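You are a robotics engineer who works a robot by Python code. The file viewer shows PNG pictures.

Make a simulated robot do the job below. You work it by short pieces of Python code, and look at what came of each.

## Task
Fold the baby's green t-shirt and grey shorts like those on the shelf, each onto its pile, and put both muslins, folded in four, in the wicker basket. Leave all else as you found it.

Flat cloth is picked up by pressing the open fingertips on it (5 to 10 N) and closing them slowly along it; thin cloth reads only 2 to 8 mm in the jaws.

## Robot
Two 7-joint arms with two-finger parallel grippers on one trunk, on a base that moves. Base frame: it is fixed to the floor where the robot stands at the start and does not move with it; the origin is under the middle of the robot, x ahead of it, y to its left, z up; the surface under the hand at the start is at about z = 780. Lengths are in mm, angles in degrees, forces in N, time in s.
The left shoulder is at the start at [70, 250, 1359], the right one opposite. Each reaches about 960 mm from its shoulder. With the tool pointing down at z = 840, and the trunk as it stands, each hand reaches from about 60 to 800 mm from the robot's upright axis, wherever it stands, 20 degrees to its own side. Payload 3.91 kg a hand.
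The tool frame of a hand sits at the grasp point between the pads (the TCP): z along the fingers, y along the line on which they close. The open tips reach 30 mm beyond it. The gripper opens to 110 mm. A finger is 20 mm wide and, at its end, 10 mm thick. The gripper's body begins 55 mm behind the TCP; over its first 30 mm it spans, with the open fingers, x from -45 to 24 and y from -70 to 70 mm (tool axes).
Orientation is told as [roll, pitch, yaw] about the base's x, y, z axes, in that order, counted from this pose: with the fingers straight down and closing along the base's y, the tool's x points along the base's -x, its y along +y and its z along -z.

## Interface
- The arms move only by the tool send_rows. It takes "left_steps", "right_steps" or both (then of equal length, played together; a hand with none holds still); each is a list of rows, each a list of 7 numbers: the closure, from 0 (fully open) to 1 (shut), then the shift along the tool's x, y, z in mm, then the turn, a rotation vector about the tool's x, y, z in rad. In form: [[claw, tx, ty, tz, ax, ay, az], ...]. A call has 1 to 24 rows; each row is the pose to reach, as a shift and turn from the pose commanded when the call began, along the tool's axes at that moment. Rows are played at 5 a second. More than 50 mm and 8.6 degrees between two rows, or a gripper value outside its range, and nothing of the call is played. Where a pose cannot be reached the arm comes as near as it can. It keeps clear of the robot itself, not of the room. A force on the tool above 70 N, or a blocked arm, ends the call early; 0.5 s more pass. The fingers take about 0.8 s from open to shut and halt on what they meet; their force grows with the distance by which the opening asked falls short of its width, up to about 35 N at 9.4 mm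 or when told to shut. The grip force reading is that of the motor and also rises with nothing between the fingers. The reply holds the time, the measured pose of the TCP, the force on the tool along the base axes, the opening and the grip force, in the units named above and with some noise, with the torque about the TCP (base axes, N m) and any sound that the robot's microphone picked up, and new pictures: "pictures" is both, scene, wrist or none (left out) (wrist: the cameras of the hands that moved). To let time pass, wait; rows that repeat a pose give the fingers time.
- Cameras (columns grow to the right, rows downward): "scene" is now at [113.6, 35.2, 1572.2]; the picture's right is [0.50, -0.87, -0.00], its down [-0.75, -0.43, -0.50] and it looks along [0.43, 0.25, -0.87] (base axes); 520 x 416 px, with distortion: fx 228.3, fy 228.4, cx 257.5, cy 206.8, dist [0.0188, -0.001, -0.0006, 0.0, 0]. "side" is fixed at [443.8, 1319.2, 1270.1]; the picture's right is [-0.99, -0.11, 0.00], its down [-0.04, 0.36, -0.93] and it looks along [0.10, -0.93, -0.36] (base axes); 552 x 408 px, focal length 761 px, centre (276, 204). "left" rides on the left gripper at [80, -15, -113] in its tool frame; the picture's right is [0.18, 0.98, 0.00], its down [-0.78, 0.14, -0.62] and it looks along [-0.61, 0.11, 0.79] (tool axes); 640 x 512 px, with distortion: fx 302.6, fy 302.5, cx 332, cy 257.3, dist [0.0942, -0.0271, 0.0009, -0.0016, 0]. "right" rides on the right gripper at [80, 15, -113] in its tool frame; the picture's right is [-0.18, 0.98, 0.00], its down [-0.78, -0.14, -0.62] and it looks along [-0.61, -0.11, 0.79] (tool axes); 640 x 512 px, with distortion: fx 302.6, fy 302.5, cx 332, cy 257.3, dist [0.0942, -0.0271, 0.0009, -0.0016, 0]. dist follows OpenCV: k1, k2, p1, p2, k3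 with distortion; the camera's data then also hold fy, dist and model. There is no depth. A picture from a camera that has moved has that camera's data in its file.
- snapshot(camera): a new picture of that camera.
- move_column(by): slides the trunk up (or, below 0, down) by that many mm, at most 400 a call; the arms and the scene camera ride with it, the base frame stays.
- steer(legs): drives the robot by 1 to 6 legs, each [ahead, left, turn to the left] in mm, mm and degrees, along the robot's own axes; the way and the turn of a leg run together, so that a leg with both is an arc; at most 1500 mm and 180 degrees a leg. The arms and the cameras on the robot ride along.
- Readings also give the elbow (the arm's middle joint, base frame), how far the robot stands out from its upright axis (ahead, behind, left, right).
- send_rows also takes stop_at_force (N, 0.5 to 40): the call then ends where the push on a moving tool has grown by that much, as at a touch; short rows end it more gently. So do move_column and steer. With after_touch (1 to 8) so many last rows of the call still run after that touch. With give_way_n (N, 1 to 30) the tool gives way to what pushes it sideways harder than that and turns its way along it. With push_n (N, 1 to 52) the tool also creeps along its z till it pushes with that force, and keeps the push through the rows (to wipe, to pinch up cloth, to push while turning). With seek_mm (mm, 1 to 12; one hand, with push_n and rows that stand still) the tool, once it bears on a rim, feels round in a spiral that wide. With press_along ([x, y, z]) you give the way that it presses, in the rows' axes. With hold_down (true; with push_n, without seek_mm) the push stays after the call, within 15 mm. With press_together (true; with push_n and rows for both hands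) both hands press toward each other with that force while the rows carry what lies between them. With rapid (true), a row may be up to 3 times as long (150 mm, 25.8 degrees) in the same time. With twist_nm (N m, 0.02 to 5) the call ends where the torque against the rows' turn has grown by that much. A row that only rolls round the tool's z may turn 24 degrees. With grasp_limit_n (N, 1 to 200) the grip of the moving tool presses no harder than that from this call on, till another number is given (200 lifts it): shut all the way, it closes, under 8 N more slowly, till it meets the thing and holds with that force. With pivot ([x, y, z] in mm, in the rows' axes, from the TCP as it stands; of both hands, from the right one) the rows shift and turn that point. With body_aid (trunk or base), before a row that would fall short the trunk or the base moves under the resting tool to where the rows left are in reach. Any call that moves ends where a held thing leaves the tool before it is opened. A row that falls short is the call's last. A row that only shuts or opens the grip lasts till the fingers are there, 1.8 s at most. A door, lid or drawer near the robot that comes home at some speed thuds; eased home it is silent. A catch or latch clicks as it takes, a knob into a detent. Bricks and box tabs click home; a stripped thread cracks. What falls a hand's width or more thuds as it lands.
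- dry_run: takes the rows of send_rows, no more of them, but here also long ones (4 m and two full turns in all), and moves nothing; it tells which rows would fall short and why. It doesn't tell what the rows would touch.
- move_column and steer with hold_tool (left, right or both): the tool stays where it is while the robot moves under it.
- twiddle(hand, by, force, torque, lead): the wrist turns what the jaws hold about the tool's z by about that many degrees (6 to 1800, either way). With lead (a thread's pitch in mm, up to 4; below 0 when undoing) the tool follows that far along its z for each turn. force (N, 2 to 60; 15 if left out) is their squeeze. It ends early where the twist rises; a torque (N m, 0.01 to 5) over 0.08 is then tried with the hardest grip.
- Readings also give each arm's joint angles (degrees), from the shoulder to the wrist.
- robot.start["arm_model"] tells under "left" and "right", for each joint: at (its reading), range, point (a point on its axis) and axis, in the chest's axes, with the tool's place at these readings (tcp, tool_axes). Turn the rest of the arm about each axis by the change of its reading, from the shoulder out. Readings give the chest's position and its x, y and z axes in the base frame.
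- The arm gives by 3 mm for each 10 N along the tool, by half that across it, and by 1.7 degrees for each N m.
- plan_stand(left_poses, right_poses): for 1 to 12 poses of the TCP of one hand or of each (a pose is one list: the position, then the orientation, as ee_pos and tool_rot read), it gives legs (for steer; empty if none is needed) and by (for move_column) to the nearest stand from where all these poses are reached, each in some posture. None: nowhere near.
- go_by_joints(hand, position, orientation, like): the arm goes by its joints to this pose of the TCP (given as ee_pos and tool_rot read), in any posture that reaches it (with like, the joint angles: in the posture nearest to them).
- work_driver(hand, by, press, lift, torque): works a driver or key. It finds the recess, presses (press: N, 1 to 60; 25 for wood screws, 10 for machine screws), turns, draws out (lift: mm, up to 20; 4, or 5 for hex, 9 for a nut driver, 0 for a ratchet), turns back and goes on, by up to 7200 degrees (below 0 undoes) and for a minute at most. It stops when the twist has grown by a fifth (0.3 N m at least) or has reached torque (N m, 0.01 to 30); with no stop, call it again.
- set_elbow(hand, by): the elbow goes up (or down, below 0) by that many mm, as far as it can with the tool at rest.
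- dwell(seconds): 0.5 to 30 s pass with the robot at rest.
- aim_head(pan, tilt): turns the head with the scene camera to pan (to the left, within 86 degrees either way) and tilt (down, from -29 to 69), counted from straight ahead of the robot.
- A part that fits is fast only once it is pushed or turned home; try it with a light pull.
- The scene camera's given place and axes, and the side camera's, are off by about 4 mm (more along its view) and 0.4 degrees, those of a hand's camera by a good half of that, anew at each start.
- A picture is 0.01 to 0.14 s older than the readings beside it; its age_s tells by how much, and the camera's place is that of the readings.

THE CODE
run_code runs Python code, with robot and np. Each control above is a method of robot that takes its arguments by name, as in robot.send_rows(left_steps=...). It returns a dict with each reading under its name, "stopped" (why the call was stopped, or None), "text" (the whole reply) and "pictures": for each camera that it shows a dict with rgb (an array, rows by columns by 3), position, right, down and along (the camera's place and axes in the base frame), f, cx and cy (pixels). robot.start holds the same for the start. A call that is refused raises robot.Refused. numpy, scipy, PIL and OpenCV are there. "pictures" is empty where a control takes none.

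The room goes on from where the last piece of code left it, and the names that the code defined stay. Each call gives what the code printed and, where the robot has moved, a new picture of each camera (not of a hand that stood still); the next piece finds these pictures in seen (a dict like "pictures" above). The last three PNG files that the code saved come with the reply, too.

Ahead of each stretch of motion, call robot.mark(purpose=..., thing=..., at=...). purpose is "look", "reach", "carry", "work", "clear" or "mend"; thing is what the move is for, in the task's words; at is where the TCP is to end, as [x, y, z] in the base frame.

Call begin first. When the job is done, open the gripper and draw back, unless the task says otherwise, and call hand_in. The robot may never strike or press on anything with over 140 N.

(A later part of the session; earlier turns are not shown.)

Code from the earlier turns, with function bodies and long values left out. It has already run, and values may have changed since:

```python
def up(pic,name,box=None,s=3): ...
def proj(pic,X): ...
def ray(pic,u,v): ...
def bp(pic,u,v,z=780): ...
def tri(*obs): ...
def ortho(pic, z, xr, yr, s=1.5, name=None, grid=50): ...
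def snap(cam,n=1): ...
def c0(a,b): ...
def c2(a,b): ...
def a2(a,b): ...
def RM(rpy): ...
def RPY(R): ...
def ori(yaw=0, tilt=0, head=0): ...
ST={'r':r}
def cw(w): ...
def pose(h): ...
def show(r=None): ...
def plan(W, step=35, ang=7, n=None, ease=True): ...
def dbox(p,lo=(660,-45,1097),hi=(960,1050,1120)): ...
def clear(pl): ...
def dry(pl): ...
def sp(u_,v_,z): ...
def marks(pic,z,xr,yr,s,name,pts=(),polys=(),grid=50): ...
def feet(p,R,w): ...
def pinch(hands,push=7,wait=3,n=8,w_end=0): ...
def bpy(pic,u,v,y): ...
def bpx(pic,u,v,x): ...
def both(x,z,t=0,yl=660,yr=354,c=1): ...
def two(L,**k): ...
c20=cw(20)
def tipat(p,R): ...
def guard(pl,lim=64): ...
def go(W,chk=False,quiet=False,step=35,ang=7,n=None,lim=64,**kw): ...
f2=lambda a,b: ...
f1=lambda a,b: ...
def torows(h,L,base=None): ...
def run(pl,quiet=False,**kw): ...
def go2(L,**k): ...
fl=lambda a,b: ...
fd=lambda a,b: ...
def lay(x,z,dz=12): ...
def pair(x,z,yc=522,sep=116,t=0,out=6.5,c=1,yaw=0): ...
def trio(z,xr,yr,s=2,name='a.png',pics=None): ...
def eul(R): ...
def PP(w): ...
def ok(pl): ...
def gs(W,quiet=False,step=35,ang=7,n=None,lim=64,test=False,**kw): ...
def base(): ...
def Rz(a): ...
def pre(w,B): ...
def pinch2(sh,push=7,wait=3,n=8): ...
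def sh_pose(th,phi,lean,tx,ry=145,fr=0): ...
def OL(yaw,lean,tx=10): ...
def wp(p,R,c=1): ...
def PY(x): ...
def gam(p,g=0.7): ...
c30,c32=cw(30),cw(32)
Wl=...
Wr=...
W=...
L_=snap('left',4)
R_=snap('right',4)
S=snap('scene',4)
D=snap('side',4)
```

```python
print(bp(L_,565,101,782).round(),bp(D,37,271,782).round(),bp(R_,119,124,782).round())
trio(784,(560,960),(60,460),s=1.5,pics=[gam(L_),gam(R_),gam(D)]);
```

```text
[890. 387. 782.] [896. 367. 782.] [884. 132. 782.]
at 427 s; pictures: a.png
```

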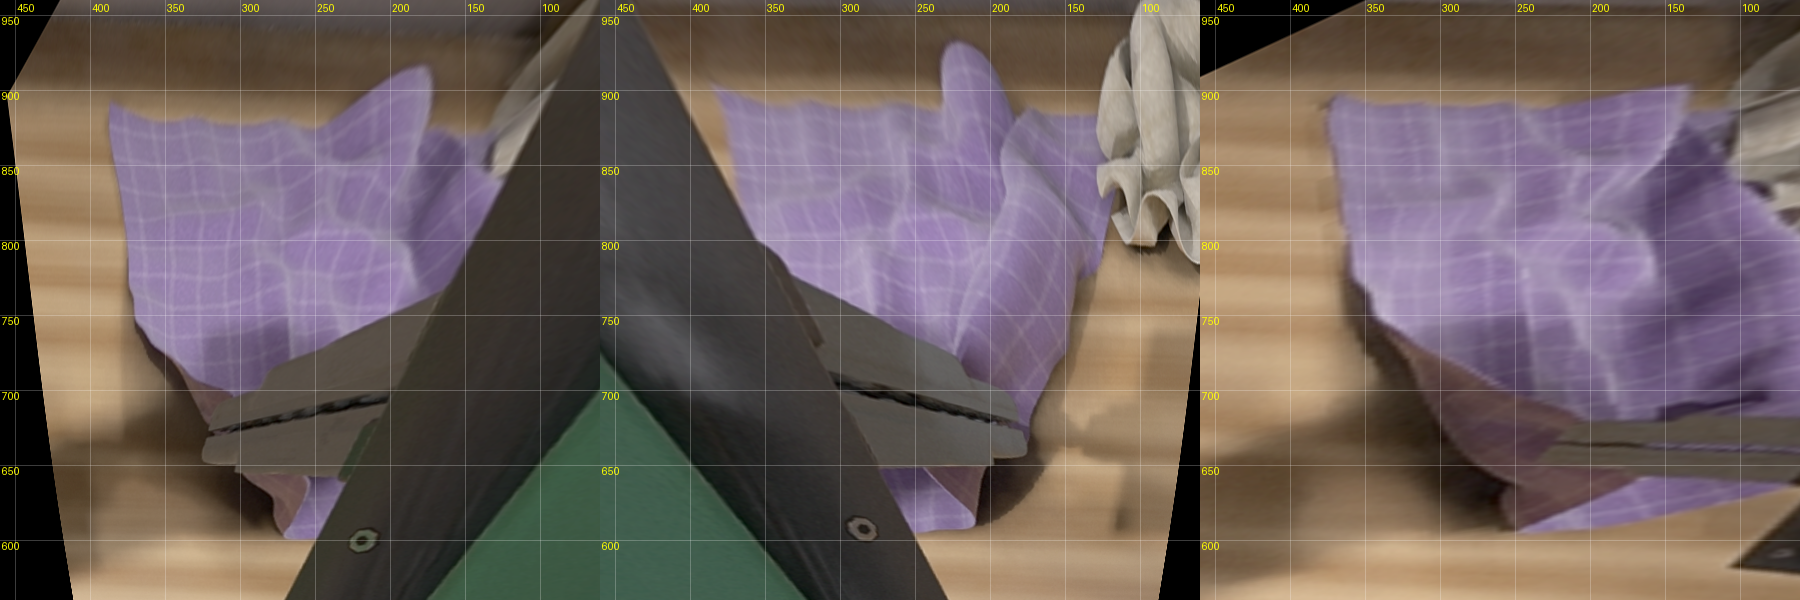

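```python
r=robot.move_column(by=290,hold_tool='both'); ST['r']=r
W=[pair(560,850,yc=265,sep=232,t=28,out=8),pair(460,860,yc=272,sep=248,t=28,out=10),pair(400,862,yc=274,sep=250,t=28,out=10)]
gs(W,step=28)
S,L_,R_=trio(784,(340,760),(80,470),s=1.5)
D=snap('side',4); up(gam(D),'b.png',(140,140,480,340),3.3)
```

```text
left rows 10 wrist-shelf 149 cam-shelf 182 body-shelf 100 | min z cam 952 body 879 tips 833
right rows 10 wrist-shelf 151 cam-shelf 183 body-shelf 102 | min z cam 950 body 877 tips 831
t 433.8 stopped: None chest z 1350.1
  left [386.7, 405.3, 889.4] [28.4, -8.6, -94.6] F [0.7, 0.0, 0.4] w 1.3 g 34.9 elb [242.9, 779.0, 1186.9] J [47.0, 57.0, -101.0, 129.0, 9.0, -61.0, 3.0]
  right [385.6, 144.1, 889.4] [-28.4, -8.8, 94.5] F [-0.1, 0.7, -1.0] w 1.9 g 34.9 elb [212.1, -250.1, 1037.1] J [24.0, 34.0, -75.0, 123.0, 6.0, -80.0, -13.0]
  > left joints allow a turn about the tool's z of: [210.0, -270.0]
  > right joints allow a turn about the tool's z of: [180.0, -230.0]
at 434 s; pictures: scene, right, left, side, a.png, b.png
```

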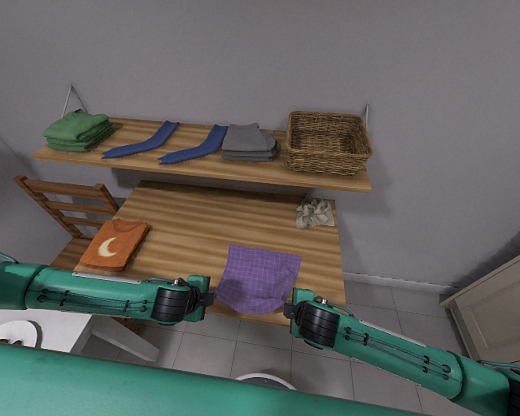

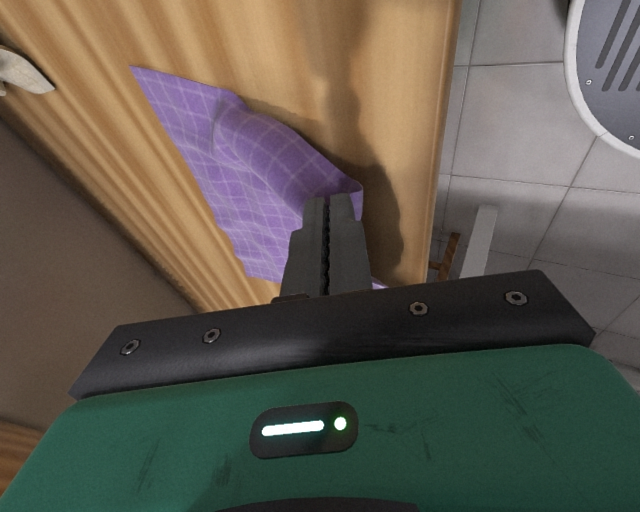

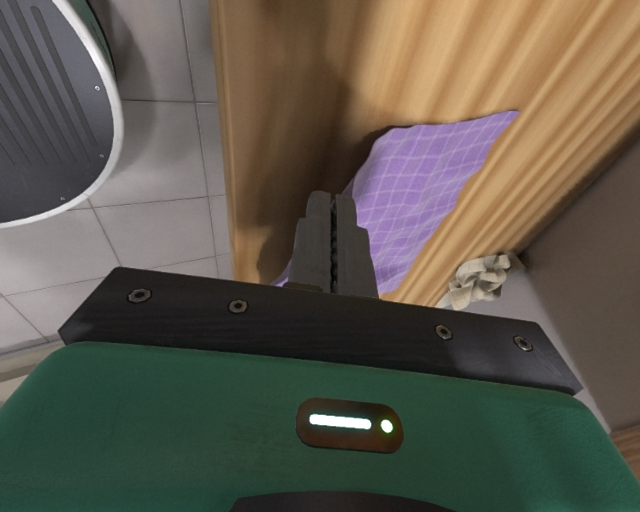

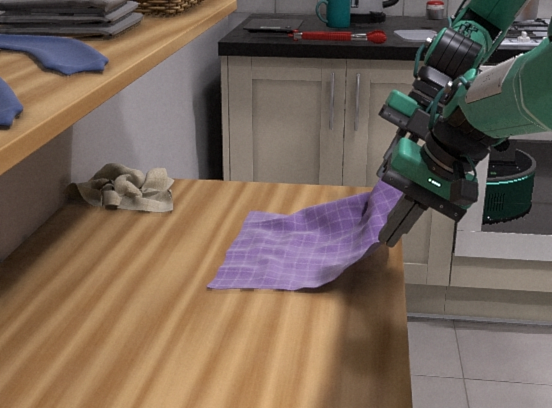

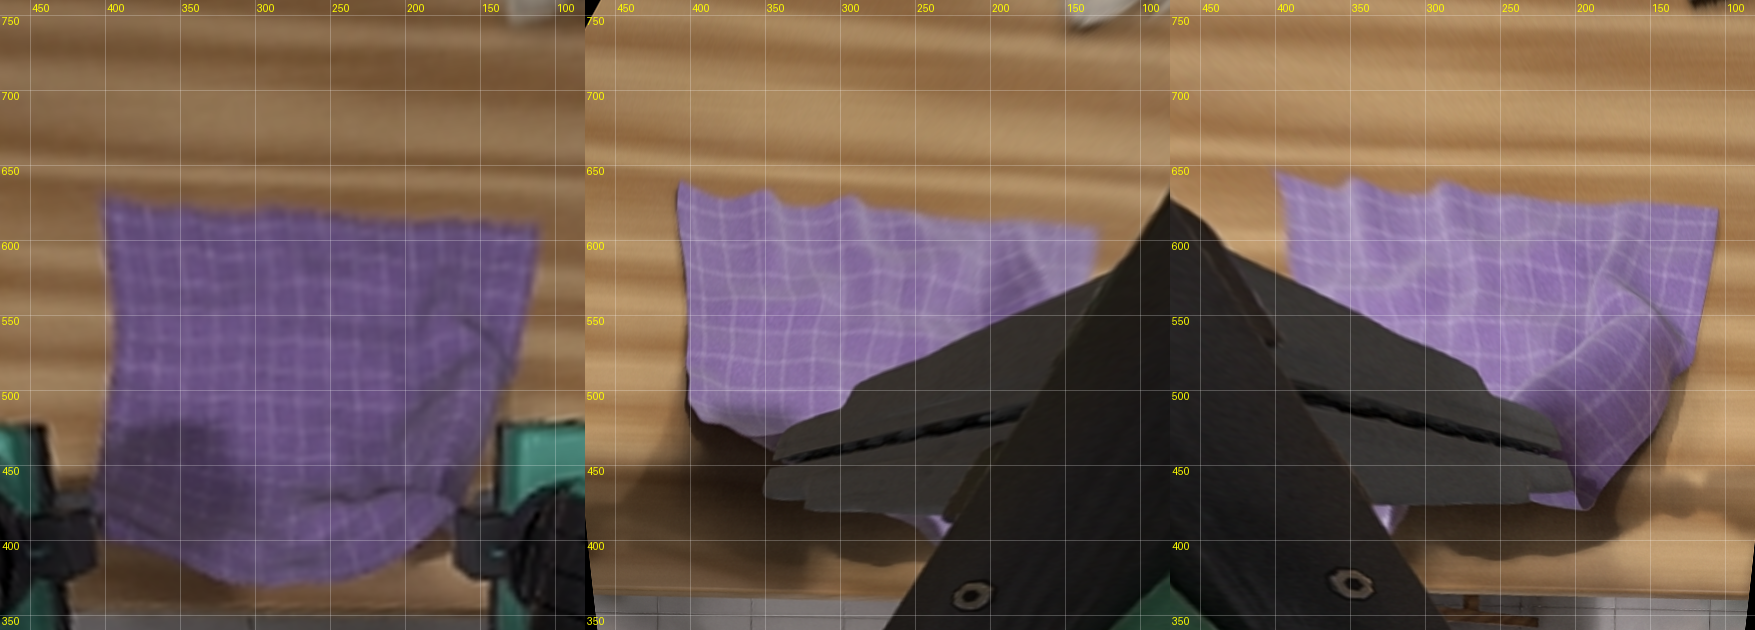

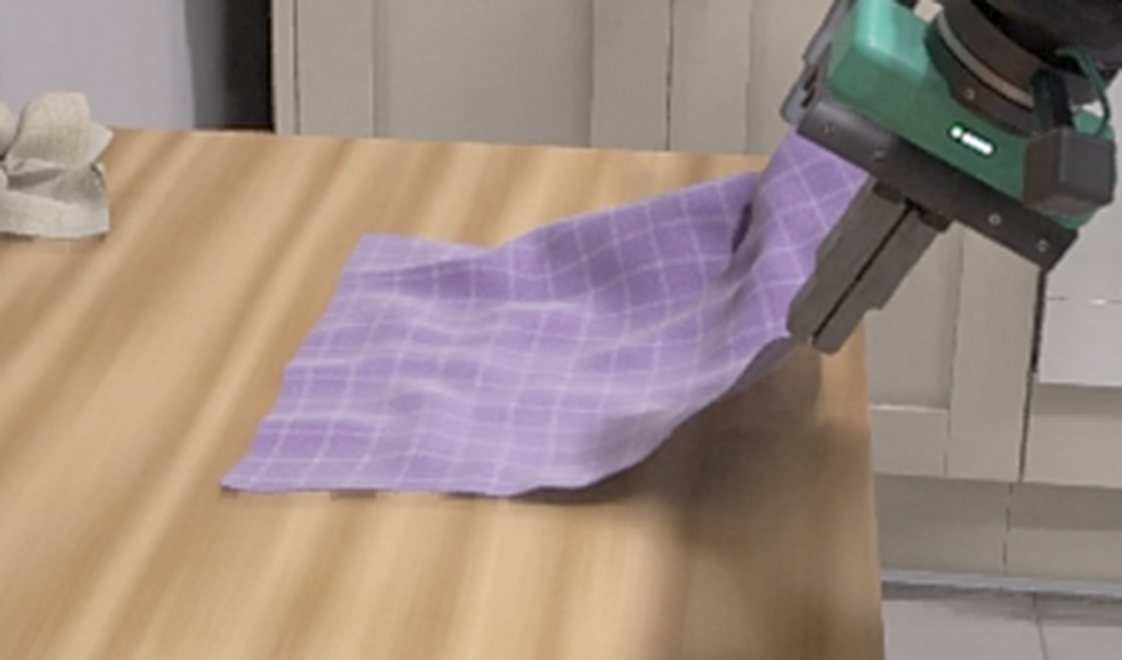

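```python
W=[pair(385,862,yc=268,sep=270,t=28,out=10),pair(345,866,yc=266,sep=280,t=26,out=10)]
gs(W,step=14)
S,L_,R_=trio(784,(300,680),(80,470),s=1.5)
D=snap('side',4); up(gam(D),'b.png',(180,140,520,340),3.3)
up(gam(S),'c.png',(190,230,340,340),6)
```

```text
left rows 6 wrist-shelf 368 cam-shelf 360 body-shelf 273 | min z cam 967 body 899 tips 856
right rows 6 wrist-shelf 369 cam-shelf 361 body-shelf 273 | min z cam 967 body 899 tips 856
t 435.6 stopped: None chest z 1350.0
  left [332.7, 411.6, 892.5] [26.3, -9.2, -94.6] F [0.6, -0.3, -0.3] w 1.3 g 34.9 elb [215.8, 792.1, 1187.9] J [43.0, 60.0, -103.0, 134.0, 5.0, -63.0, 5.0]
  right [332.7, 120.0, 892.0] [-26.3, -9.1, 94.6] F [0.1, 1.1, -1.1] w 1.9 g 34.8 elb [180.2, -278.0, 1044.0] J [19.0, 38.0, -76.0, 130.0, 3.0, -81.0, -11.0]
  > left joints allow a turn about the tool's z of: [210.0, -270.0]
  > right joints allow a turn about the tool's z of: [190.0, -230.0]
at 436 s; pictures: scene, right, left, side, a.png, b.png, c.png
```

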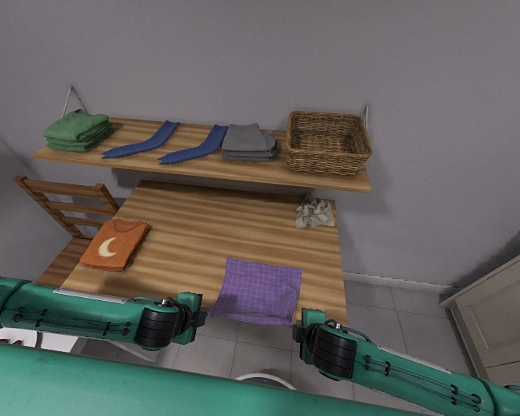

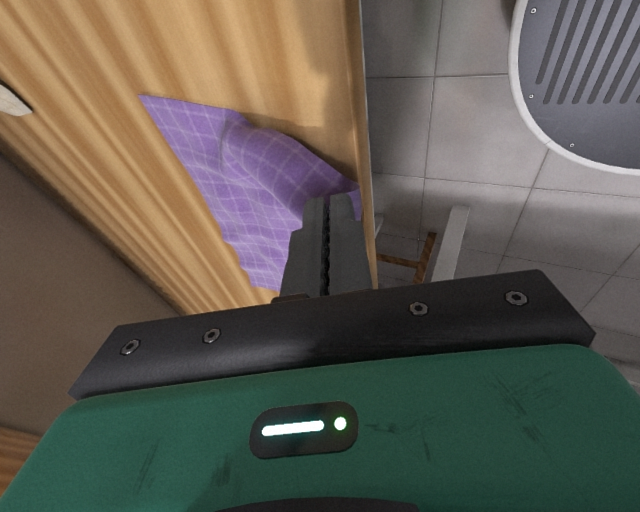

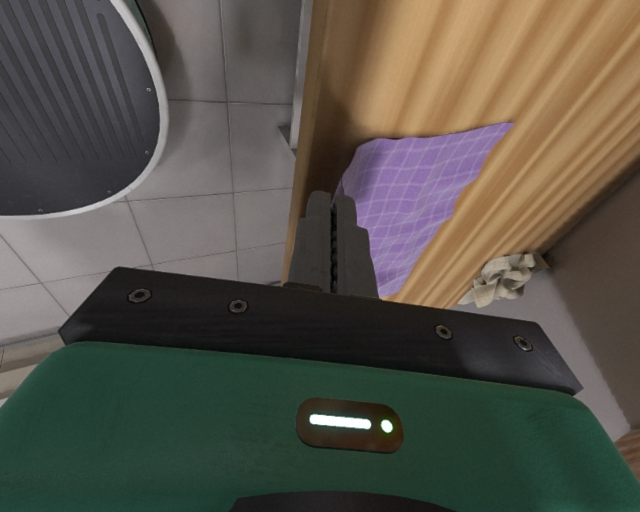

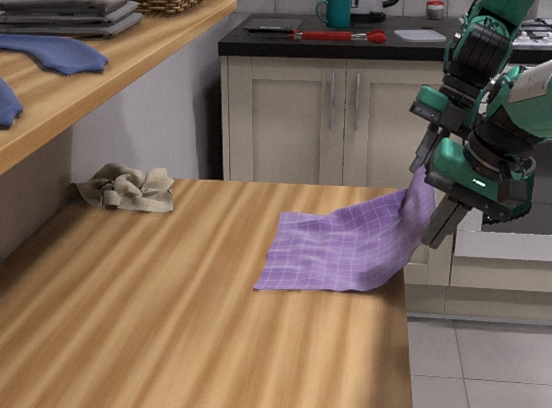

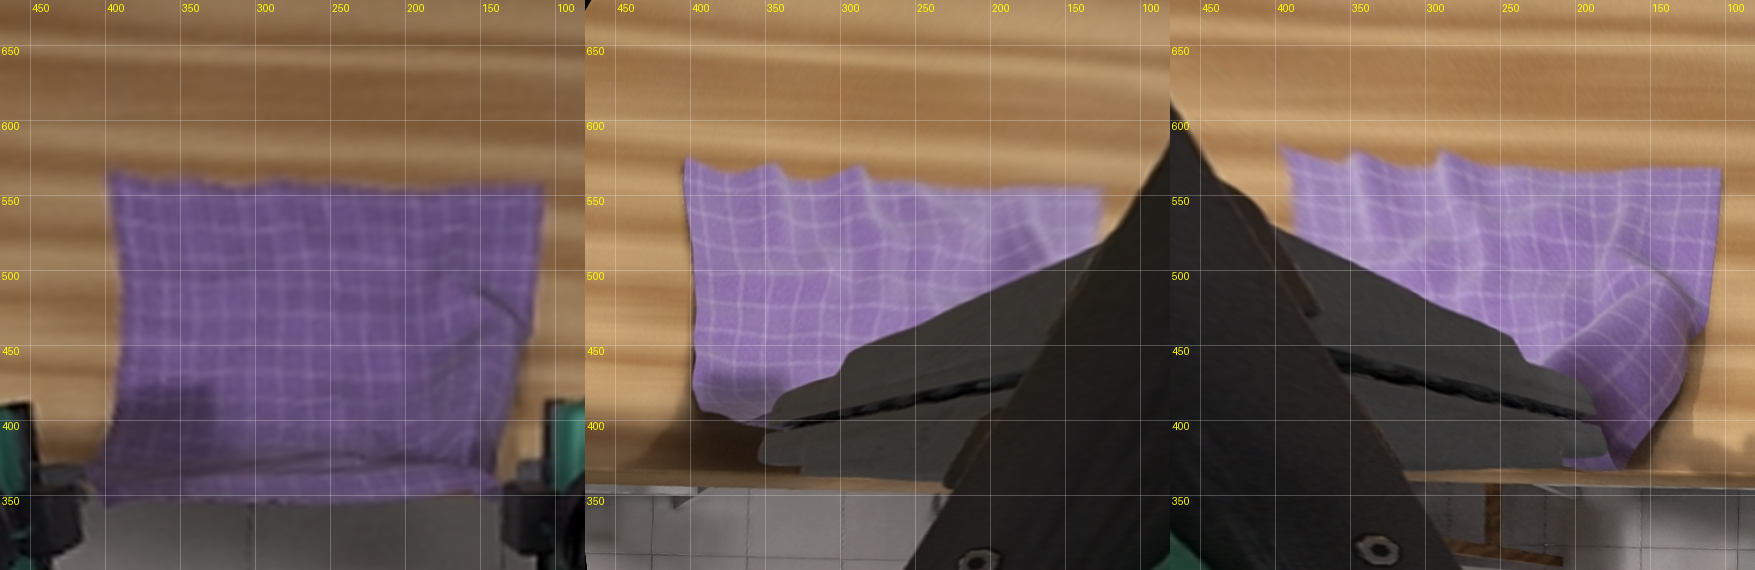

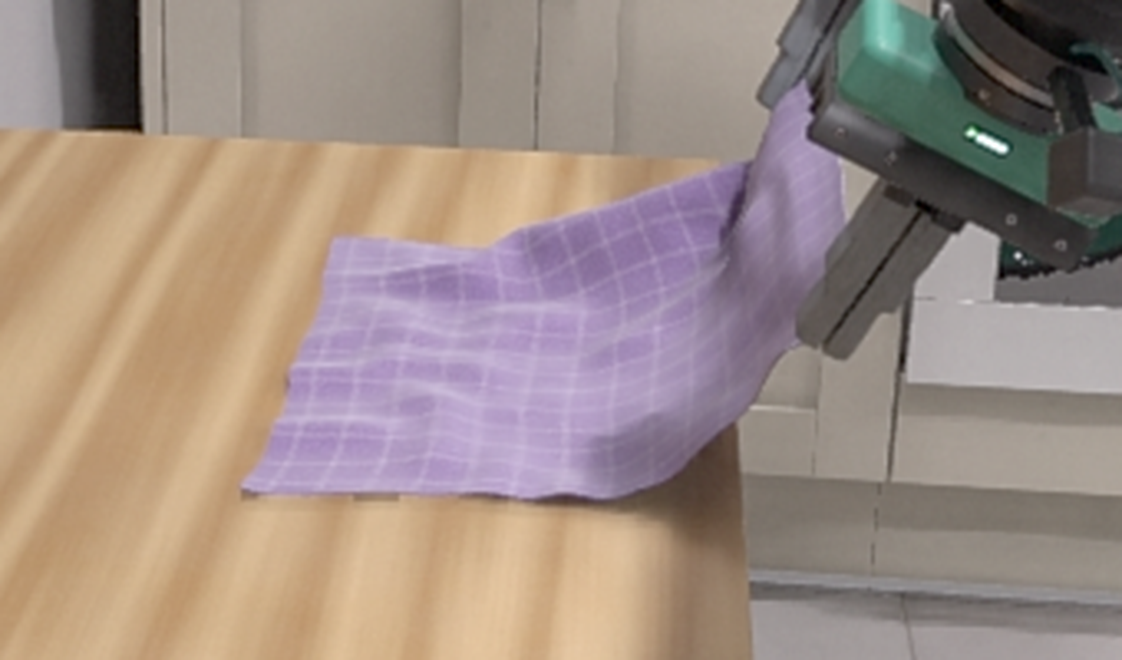

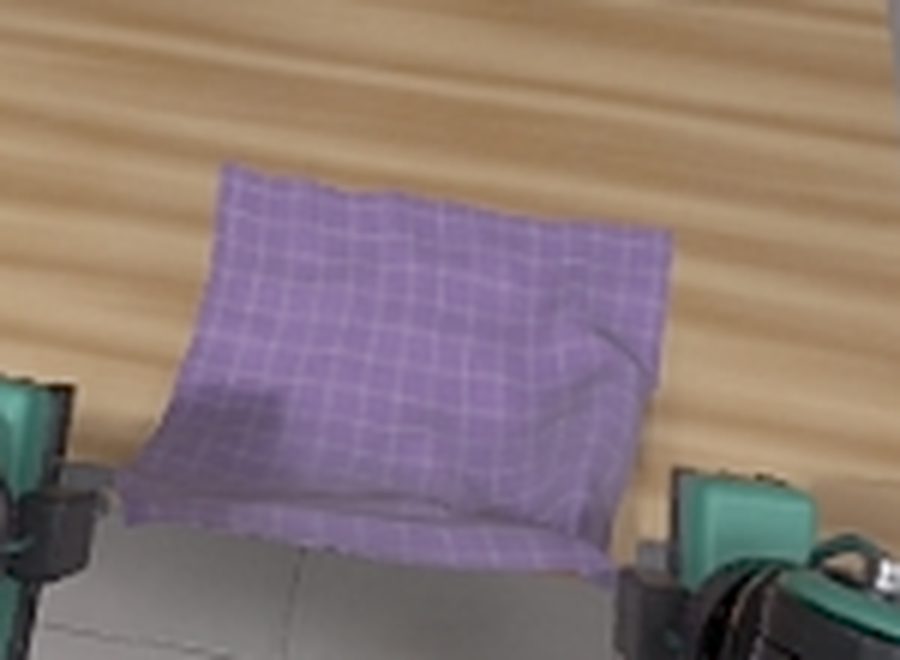

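```python
k=dict(sep=279,out=8)
W=[pair(368,888,yc=265,t=12,**k),pair(425,900,yc=263,t=-5,**k),pair(490,868,yc=261,t=-22,**k),pair(535,818,yc=260,t=-33,**k),pair(547,796,yc=260,t=-35,**k)]
gs(W,step=24,ang=6)
S,L_,R_=trio(785,(380,640),(80,440),s=1.7)
D=snap('side',4); up(gam(D),'b.png',(180,140,520,340),3.3)
```

```text
left rows 14 wrist-shelf 74 cam-shelf 163 body-shelf 118 | min z cam 911 body 822 tips 789
right rows 14 wrist-shelf 74 cam-shelf 163 body-shelf 118 | min z cam 911 body 822 tips 789
t 439.1 stopped: None chest z 1350.6
  left [563.4, 403.2, 820.8] [-35.0, -6.3, -85.5] F [0.5, -0.6, 0.4] w 1.3 g 34.7 elb [394.0, 599.9, 1161.1] J [60.0, 24.0, -94.0, 55.0, 101.0, -86.0, -59.0]
  right [564.5, 116.3, 820.1] [35.1, -6.6, 85.4] F [0.0, -0.2, 0.1] w 1.9 g 34.6 elb [364.9, -95.0, 1083.9] J [46.0, 10.0, -60.0, 49.0, 71.0, -100.0, -55.0]
  > left joints allow a turn about the tool's z of: [110.0, -230.0]
  > right joints allow a turn about the tool's z of: [230.0, -110.0]
at 439 s; pictures: scene, right, left, side, a.png, b.png
```

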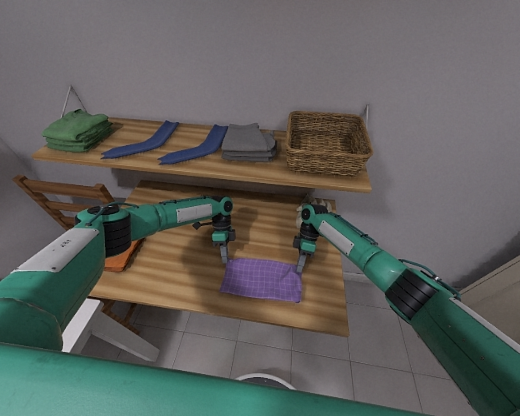

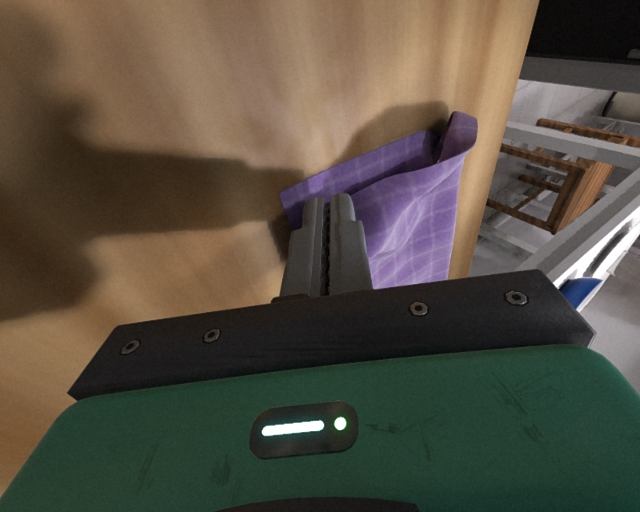

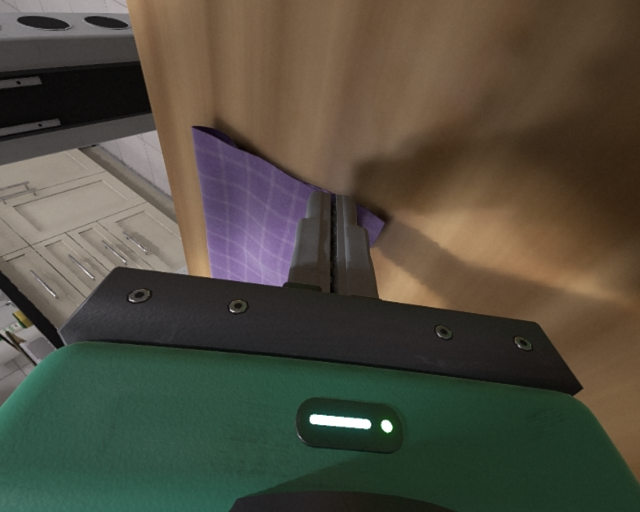

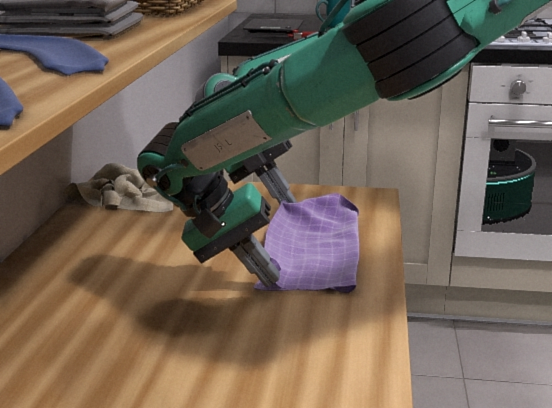

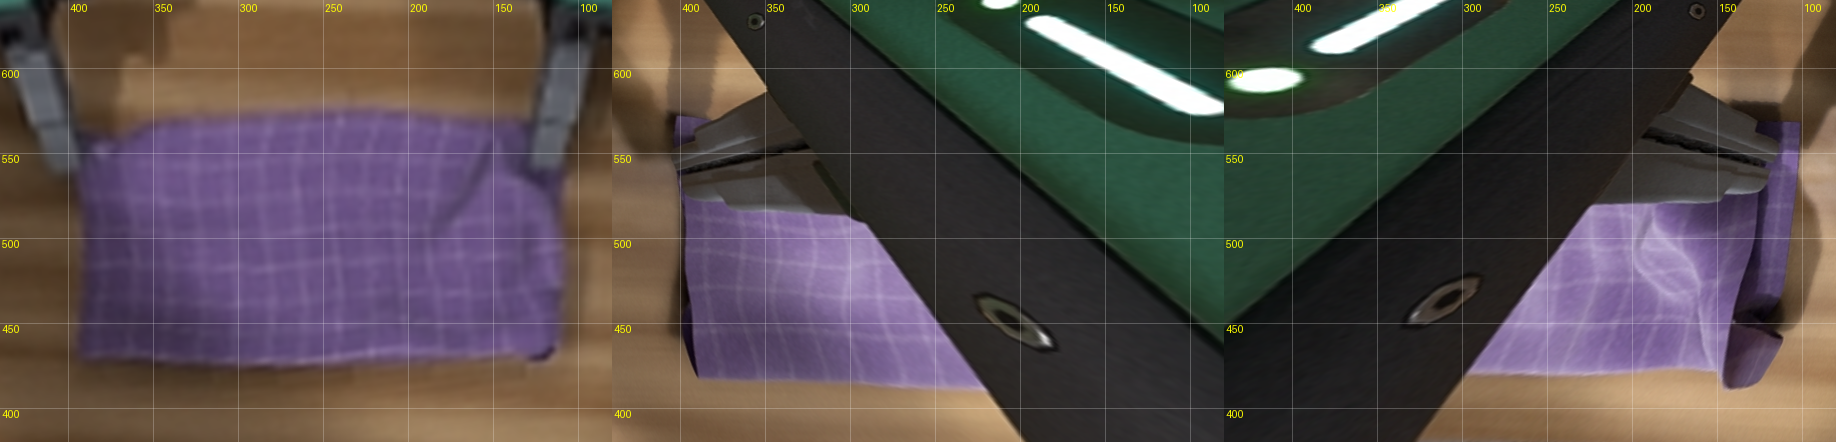

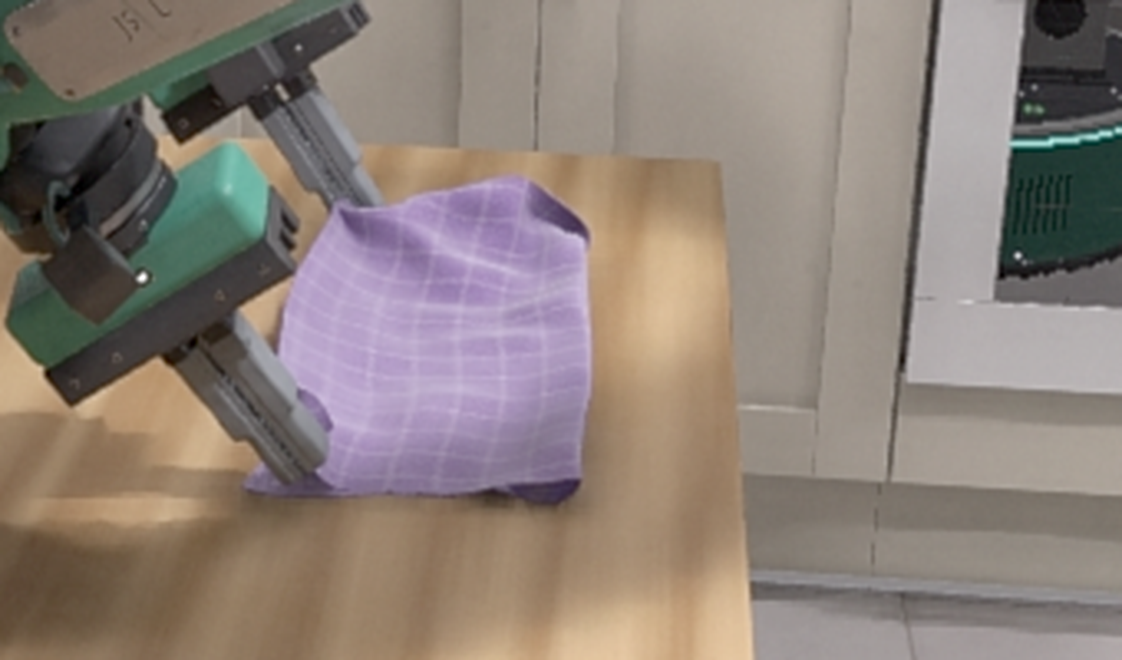

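```python
robot.mark(purpose="clear",thing="purple muslin",at=[520,400,930])
c16=cw(16)
W=[pair(545,799,yc=260,t=-35,c=c16,**k),pair(547,799,yc=260,t=-34,c=c16,**k),pair(574,802,yc=260,t=-26,c=c16,sep=285,out=8),pair(574,825,yc=260,t=-8,c=c20,sep=290,out=8),pair(530,900,yc=260,t=14,c=cw(30),sep=280,out=6)]
gs(W,step=18,ang=6)
S,L_,R_=trio(786,(380,640),(80,440),s=1.7)
D=snap('side',4); up(gam(D),'b.png',(180,140,520,340),3.3)
```

```text
left rows 12 wrist-shelf 77 cam-shelf 161 body-shelf 88 | min z cam 914 body 825 tips 788
right rows 12 wrist-shelf 77 cam-shelf 161 body-shelf 88 | min z cam 914 body 825 tips 788
t 442.1 stopped: None chest z 1350.2
  left [524.0, 404.2, 928.4] [14.0, -6.2, -91.4] F [0.3, 0.2, -0.1] w 29.2 g 0.0 elb [328.0, 741.8, 1235.9] J [66.0, 49.0, -99.0, 111.0, 53.0, -61.0, -18.0]
  right [523.6, 117.3, 930.0] [-13.7, -5.8, 91.3] F [0.0, 0.8, -0.5] w 28.8 g 0.0 elb [304.0, -230.0, 1082.9] J [40.0, 30.0, -65.0, 107.0, 39.0, -86.0, -26.0]
  > left joints allow a turn about the tool's z of: [180.0, -260.0]
  > right joints allow a turn about the tool's z of: [200.0, -190.0]
at 442 s; pictures: scene, right, left, side, a.png, b.png
```

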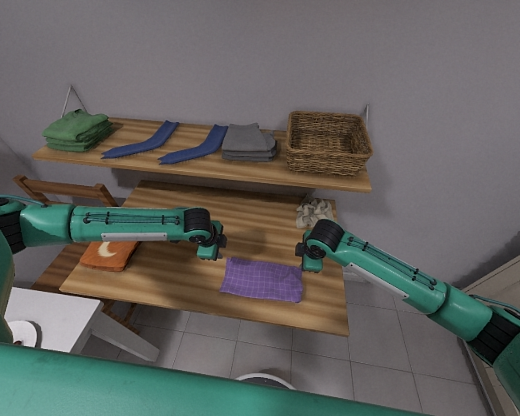

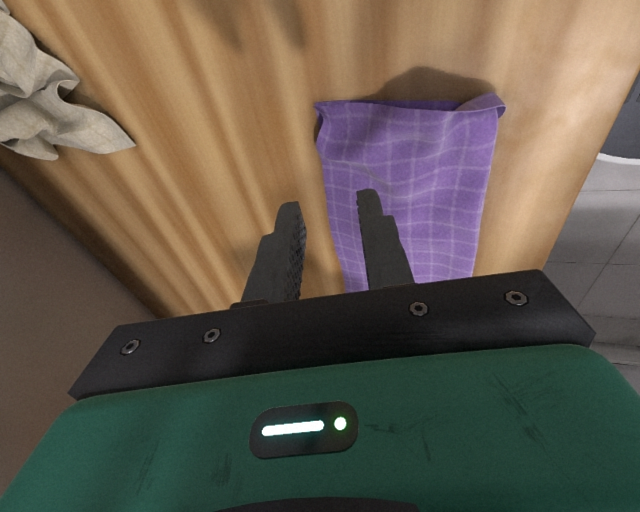

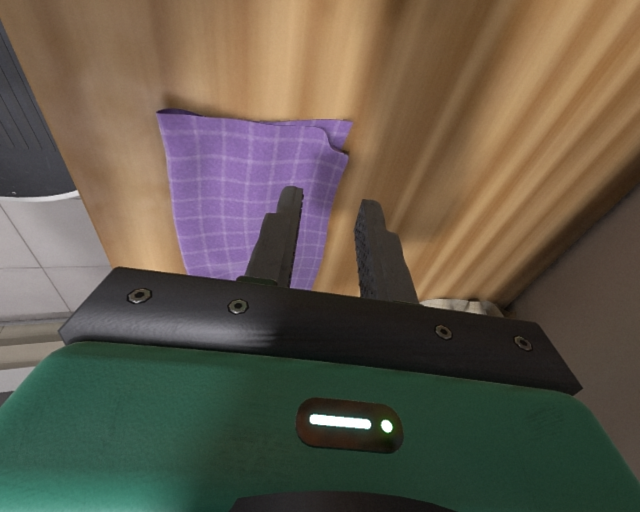

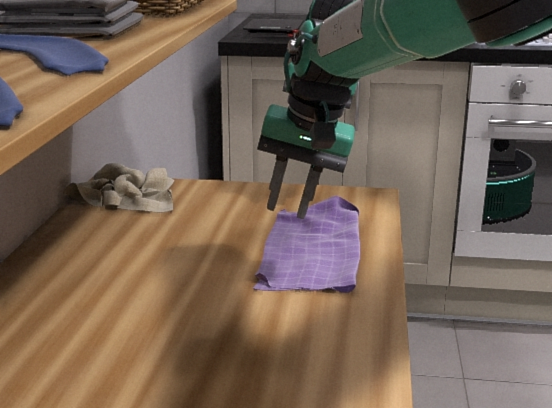

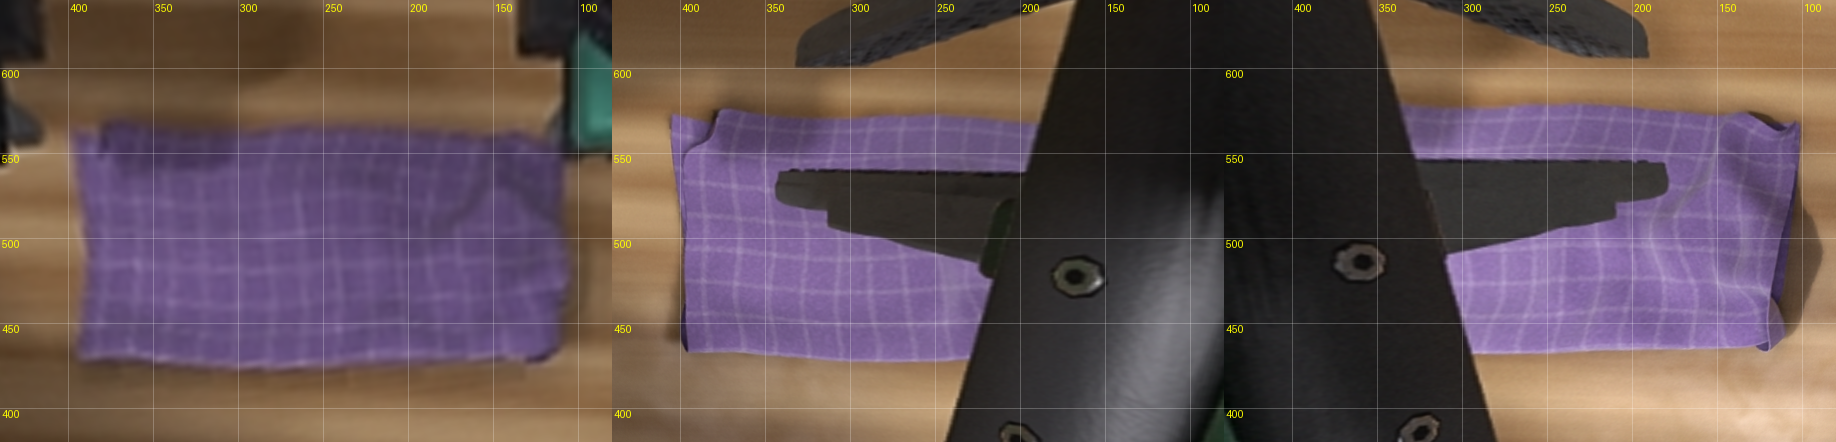

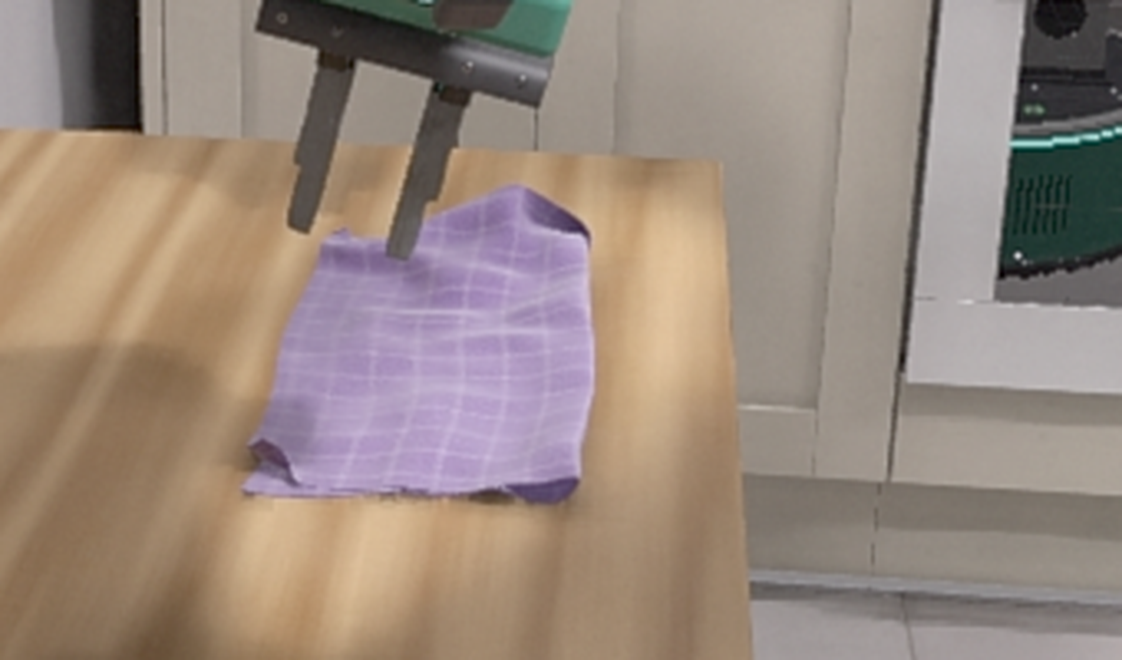

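```python
robot.mark(purpose="reach",thing="purple muslin",at=[550,387,812])
def pY(xc,yl,yr,z,t=0,c=1,sep=98,out=9,zr=None):
    a=pair(xc,z,yc=yl,sep=sep,t=t,out=out,c=c,yaw=-90)[0]; b=pair(xc,z if zr is None else zr,yc=yr,sep=sep,t=t,out=out,c=c,yaw=-90)[1]
    return a,b
W=[(wp([545,420,875],ori(-135,3,0),c30),wp([460,240,880],ori(45,8,0),c30)),pY(496,392,365,830,c=c30,sep=104),pY(496,387,376,805,c=c30),pY(496,387,376,793,c=c30)]
gs(W,step=26,ang=8)
L_=snap('left',4); R_=snap('right',4)
marks(L_,783,(490,610),(330,450),5,'a.png',polys=[[q[:2] for q in f] for f in feet(*pose('left'),ST['r']['left_grip_width'])],grid=20)
marks(R_,783,(390,510),(320,440),5,'b.png',polys=[[q[:2] for q in f] for f in feet(*pose('right'),ST['r']['right_grip_width'])],grid=20)
```

```text
left rows 15 wrist-shelf 92 cam-shelf 104 body-shelf 83 | min z cam 922 body 873 tips 791
right rows 15 wrist-shelf 188 cam-shelf 200 body-shelf 106 | min z cam 922 body 873 tips 791
t 445.6 stopped: None chest z 1349.3
  left [548.7, 387.3, 822.2] [-0.1, -9.2, 179.9] F [0.5, -0.2, 0.7] w 29.2 g 0.2 elb [400.9, 640.8, 1216.0] J [69.0, 30.0, -110.0, 81.0, 83.0, -63.0, -125.0]
  right [441.8, 376.0, 822.7] [0.0, -9.1, -0.1] F [0.1, 0.6, -0.2] w 28.8 g 0.1 elb [263.0, 34.1, 1007.8] J [28.0, -9.0, -69.0, 75.0, 15.0, -90.0, 68.0]
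  > left joints allow a turn about the tool's z of: [40.0, -300.0]
  > right joints allow a turn about the tool's z of: [0.0, -280.0]
at 446 s; pictures: scene, right, left, side, a.png, b.png
```

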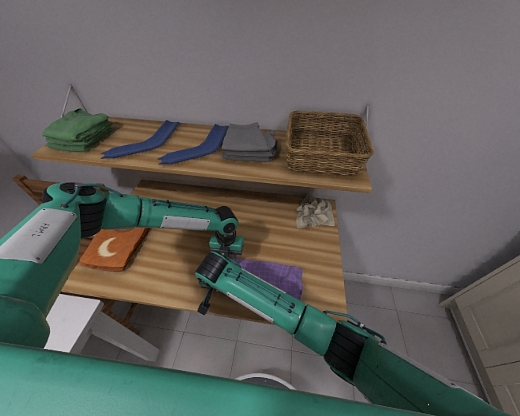

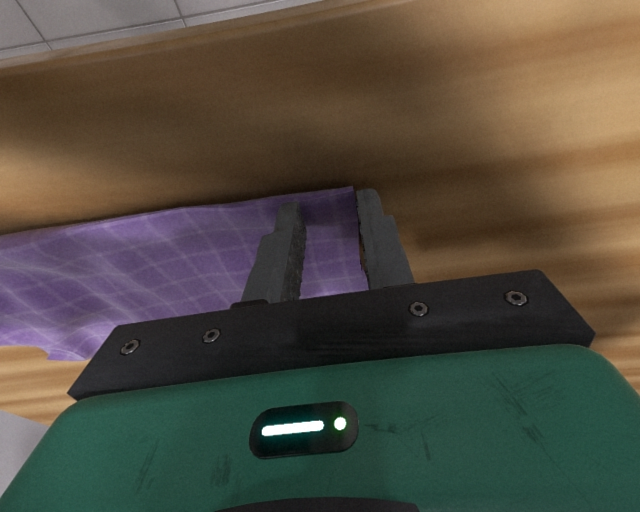

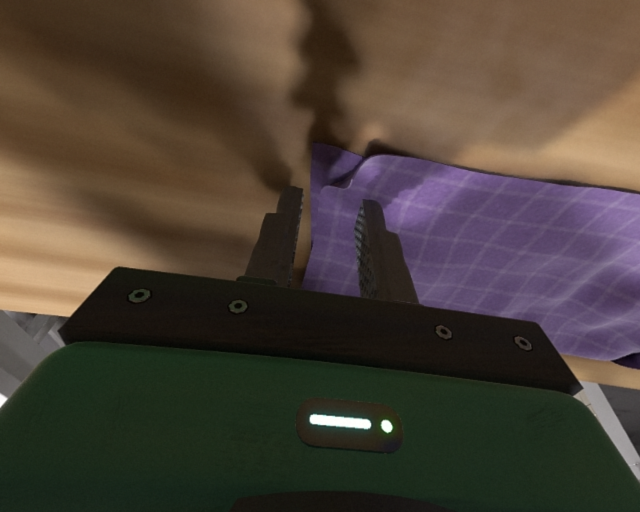

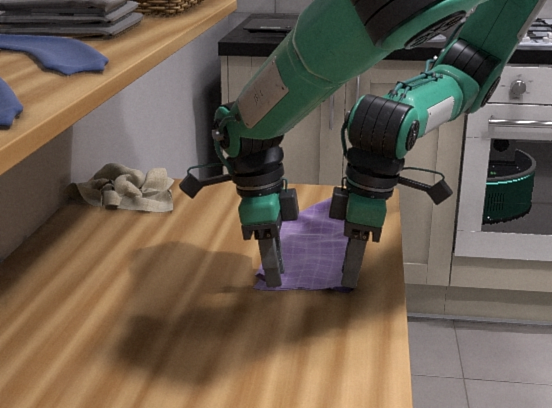

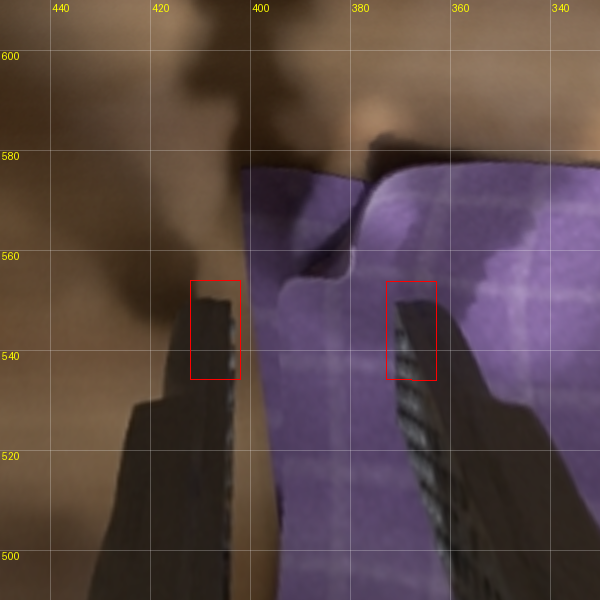

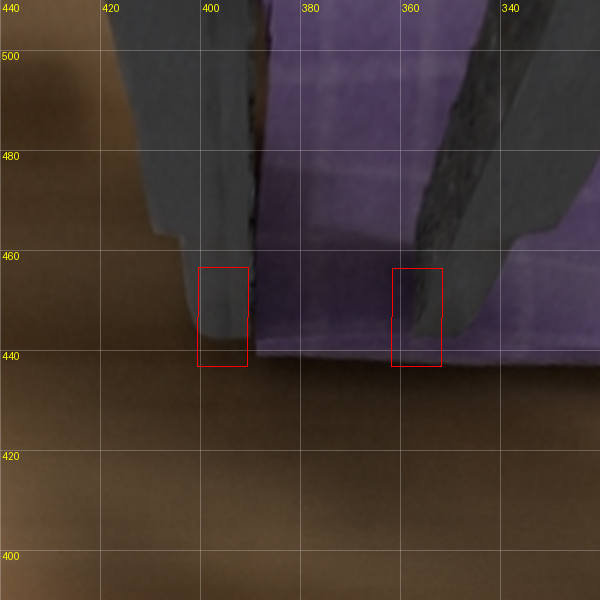

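```python
pinch2({'left':[0,1,0],'right':[1,3,0]},push=6,wait=3,n=7)
L_=snap('left',4); R_=snap('right',4)
up(gam(L_),'a.png',(230,100,480,300),4); up(gam(R_),'b.png',(180,130,430,300),4)
```

```text
t 457.7 stopped: None chest z 1349.5
  left [547.9, 388.7, 815.1] [0.1, -9.0, -180.0] F [1.7, -0.5, 5.9] w 6.3 g 7.9 elb [399.1, 641.0, 1210.0] J [68.0, 30.0, -110.0, 81.0, 82.0, -62.0, -126.0]
  right [444.8, 379.6, 810.4] [0.2, -9.3, 0.1] F [0.0, 1.4, 5.9] w 0.0 g 27.1 elb [261.9, 39.1, 1008.1] J [28.0, -9.0, -69.0, 72.0, 14.0, -88.0, 68.0]
  > left joints allow a turn about the tool's z of: [40.0, -300.0]
  > right joints allow a turn about the tool's z of: [0.0, -270.0]
at 458 s; pictures: scene, right, left, side, a.png, b.png
```

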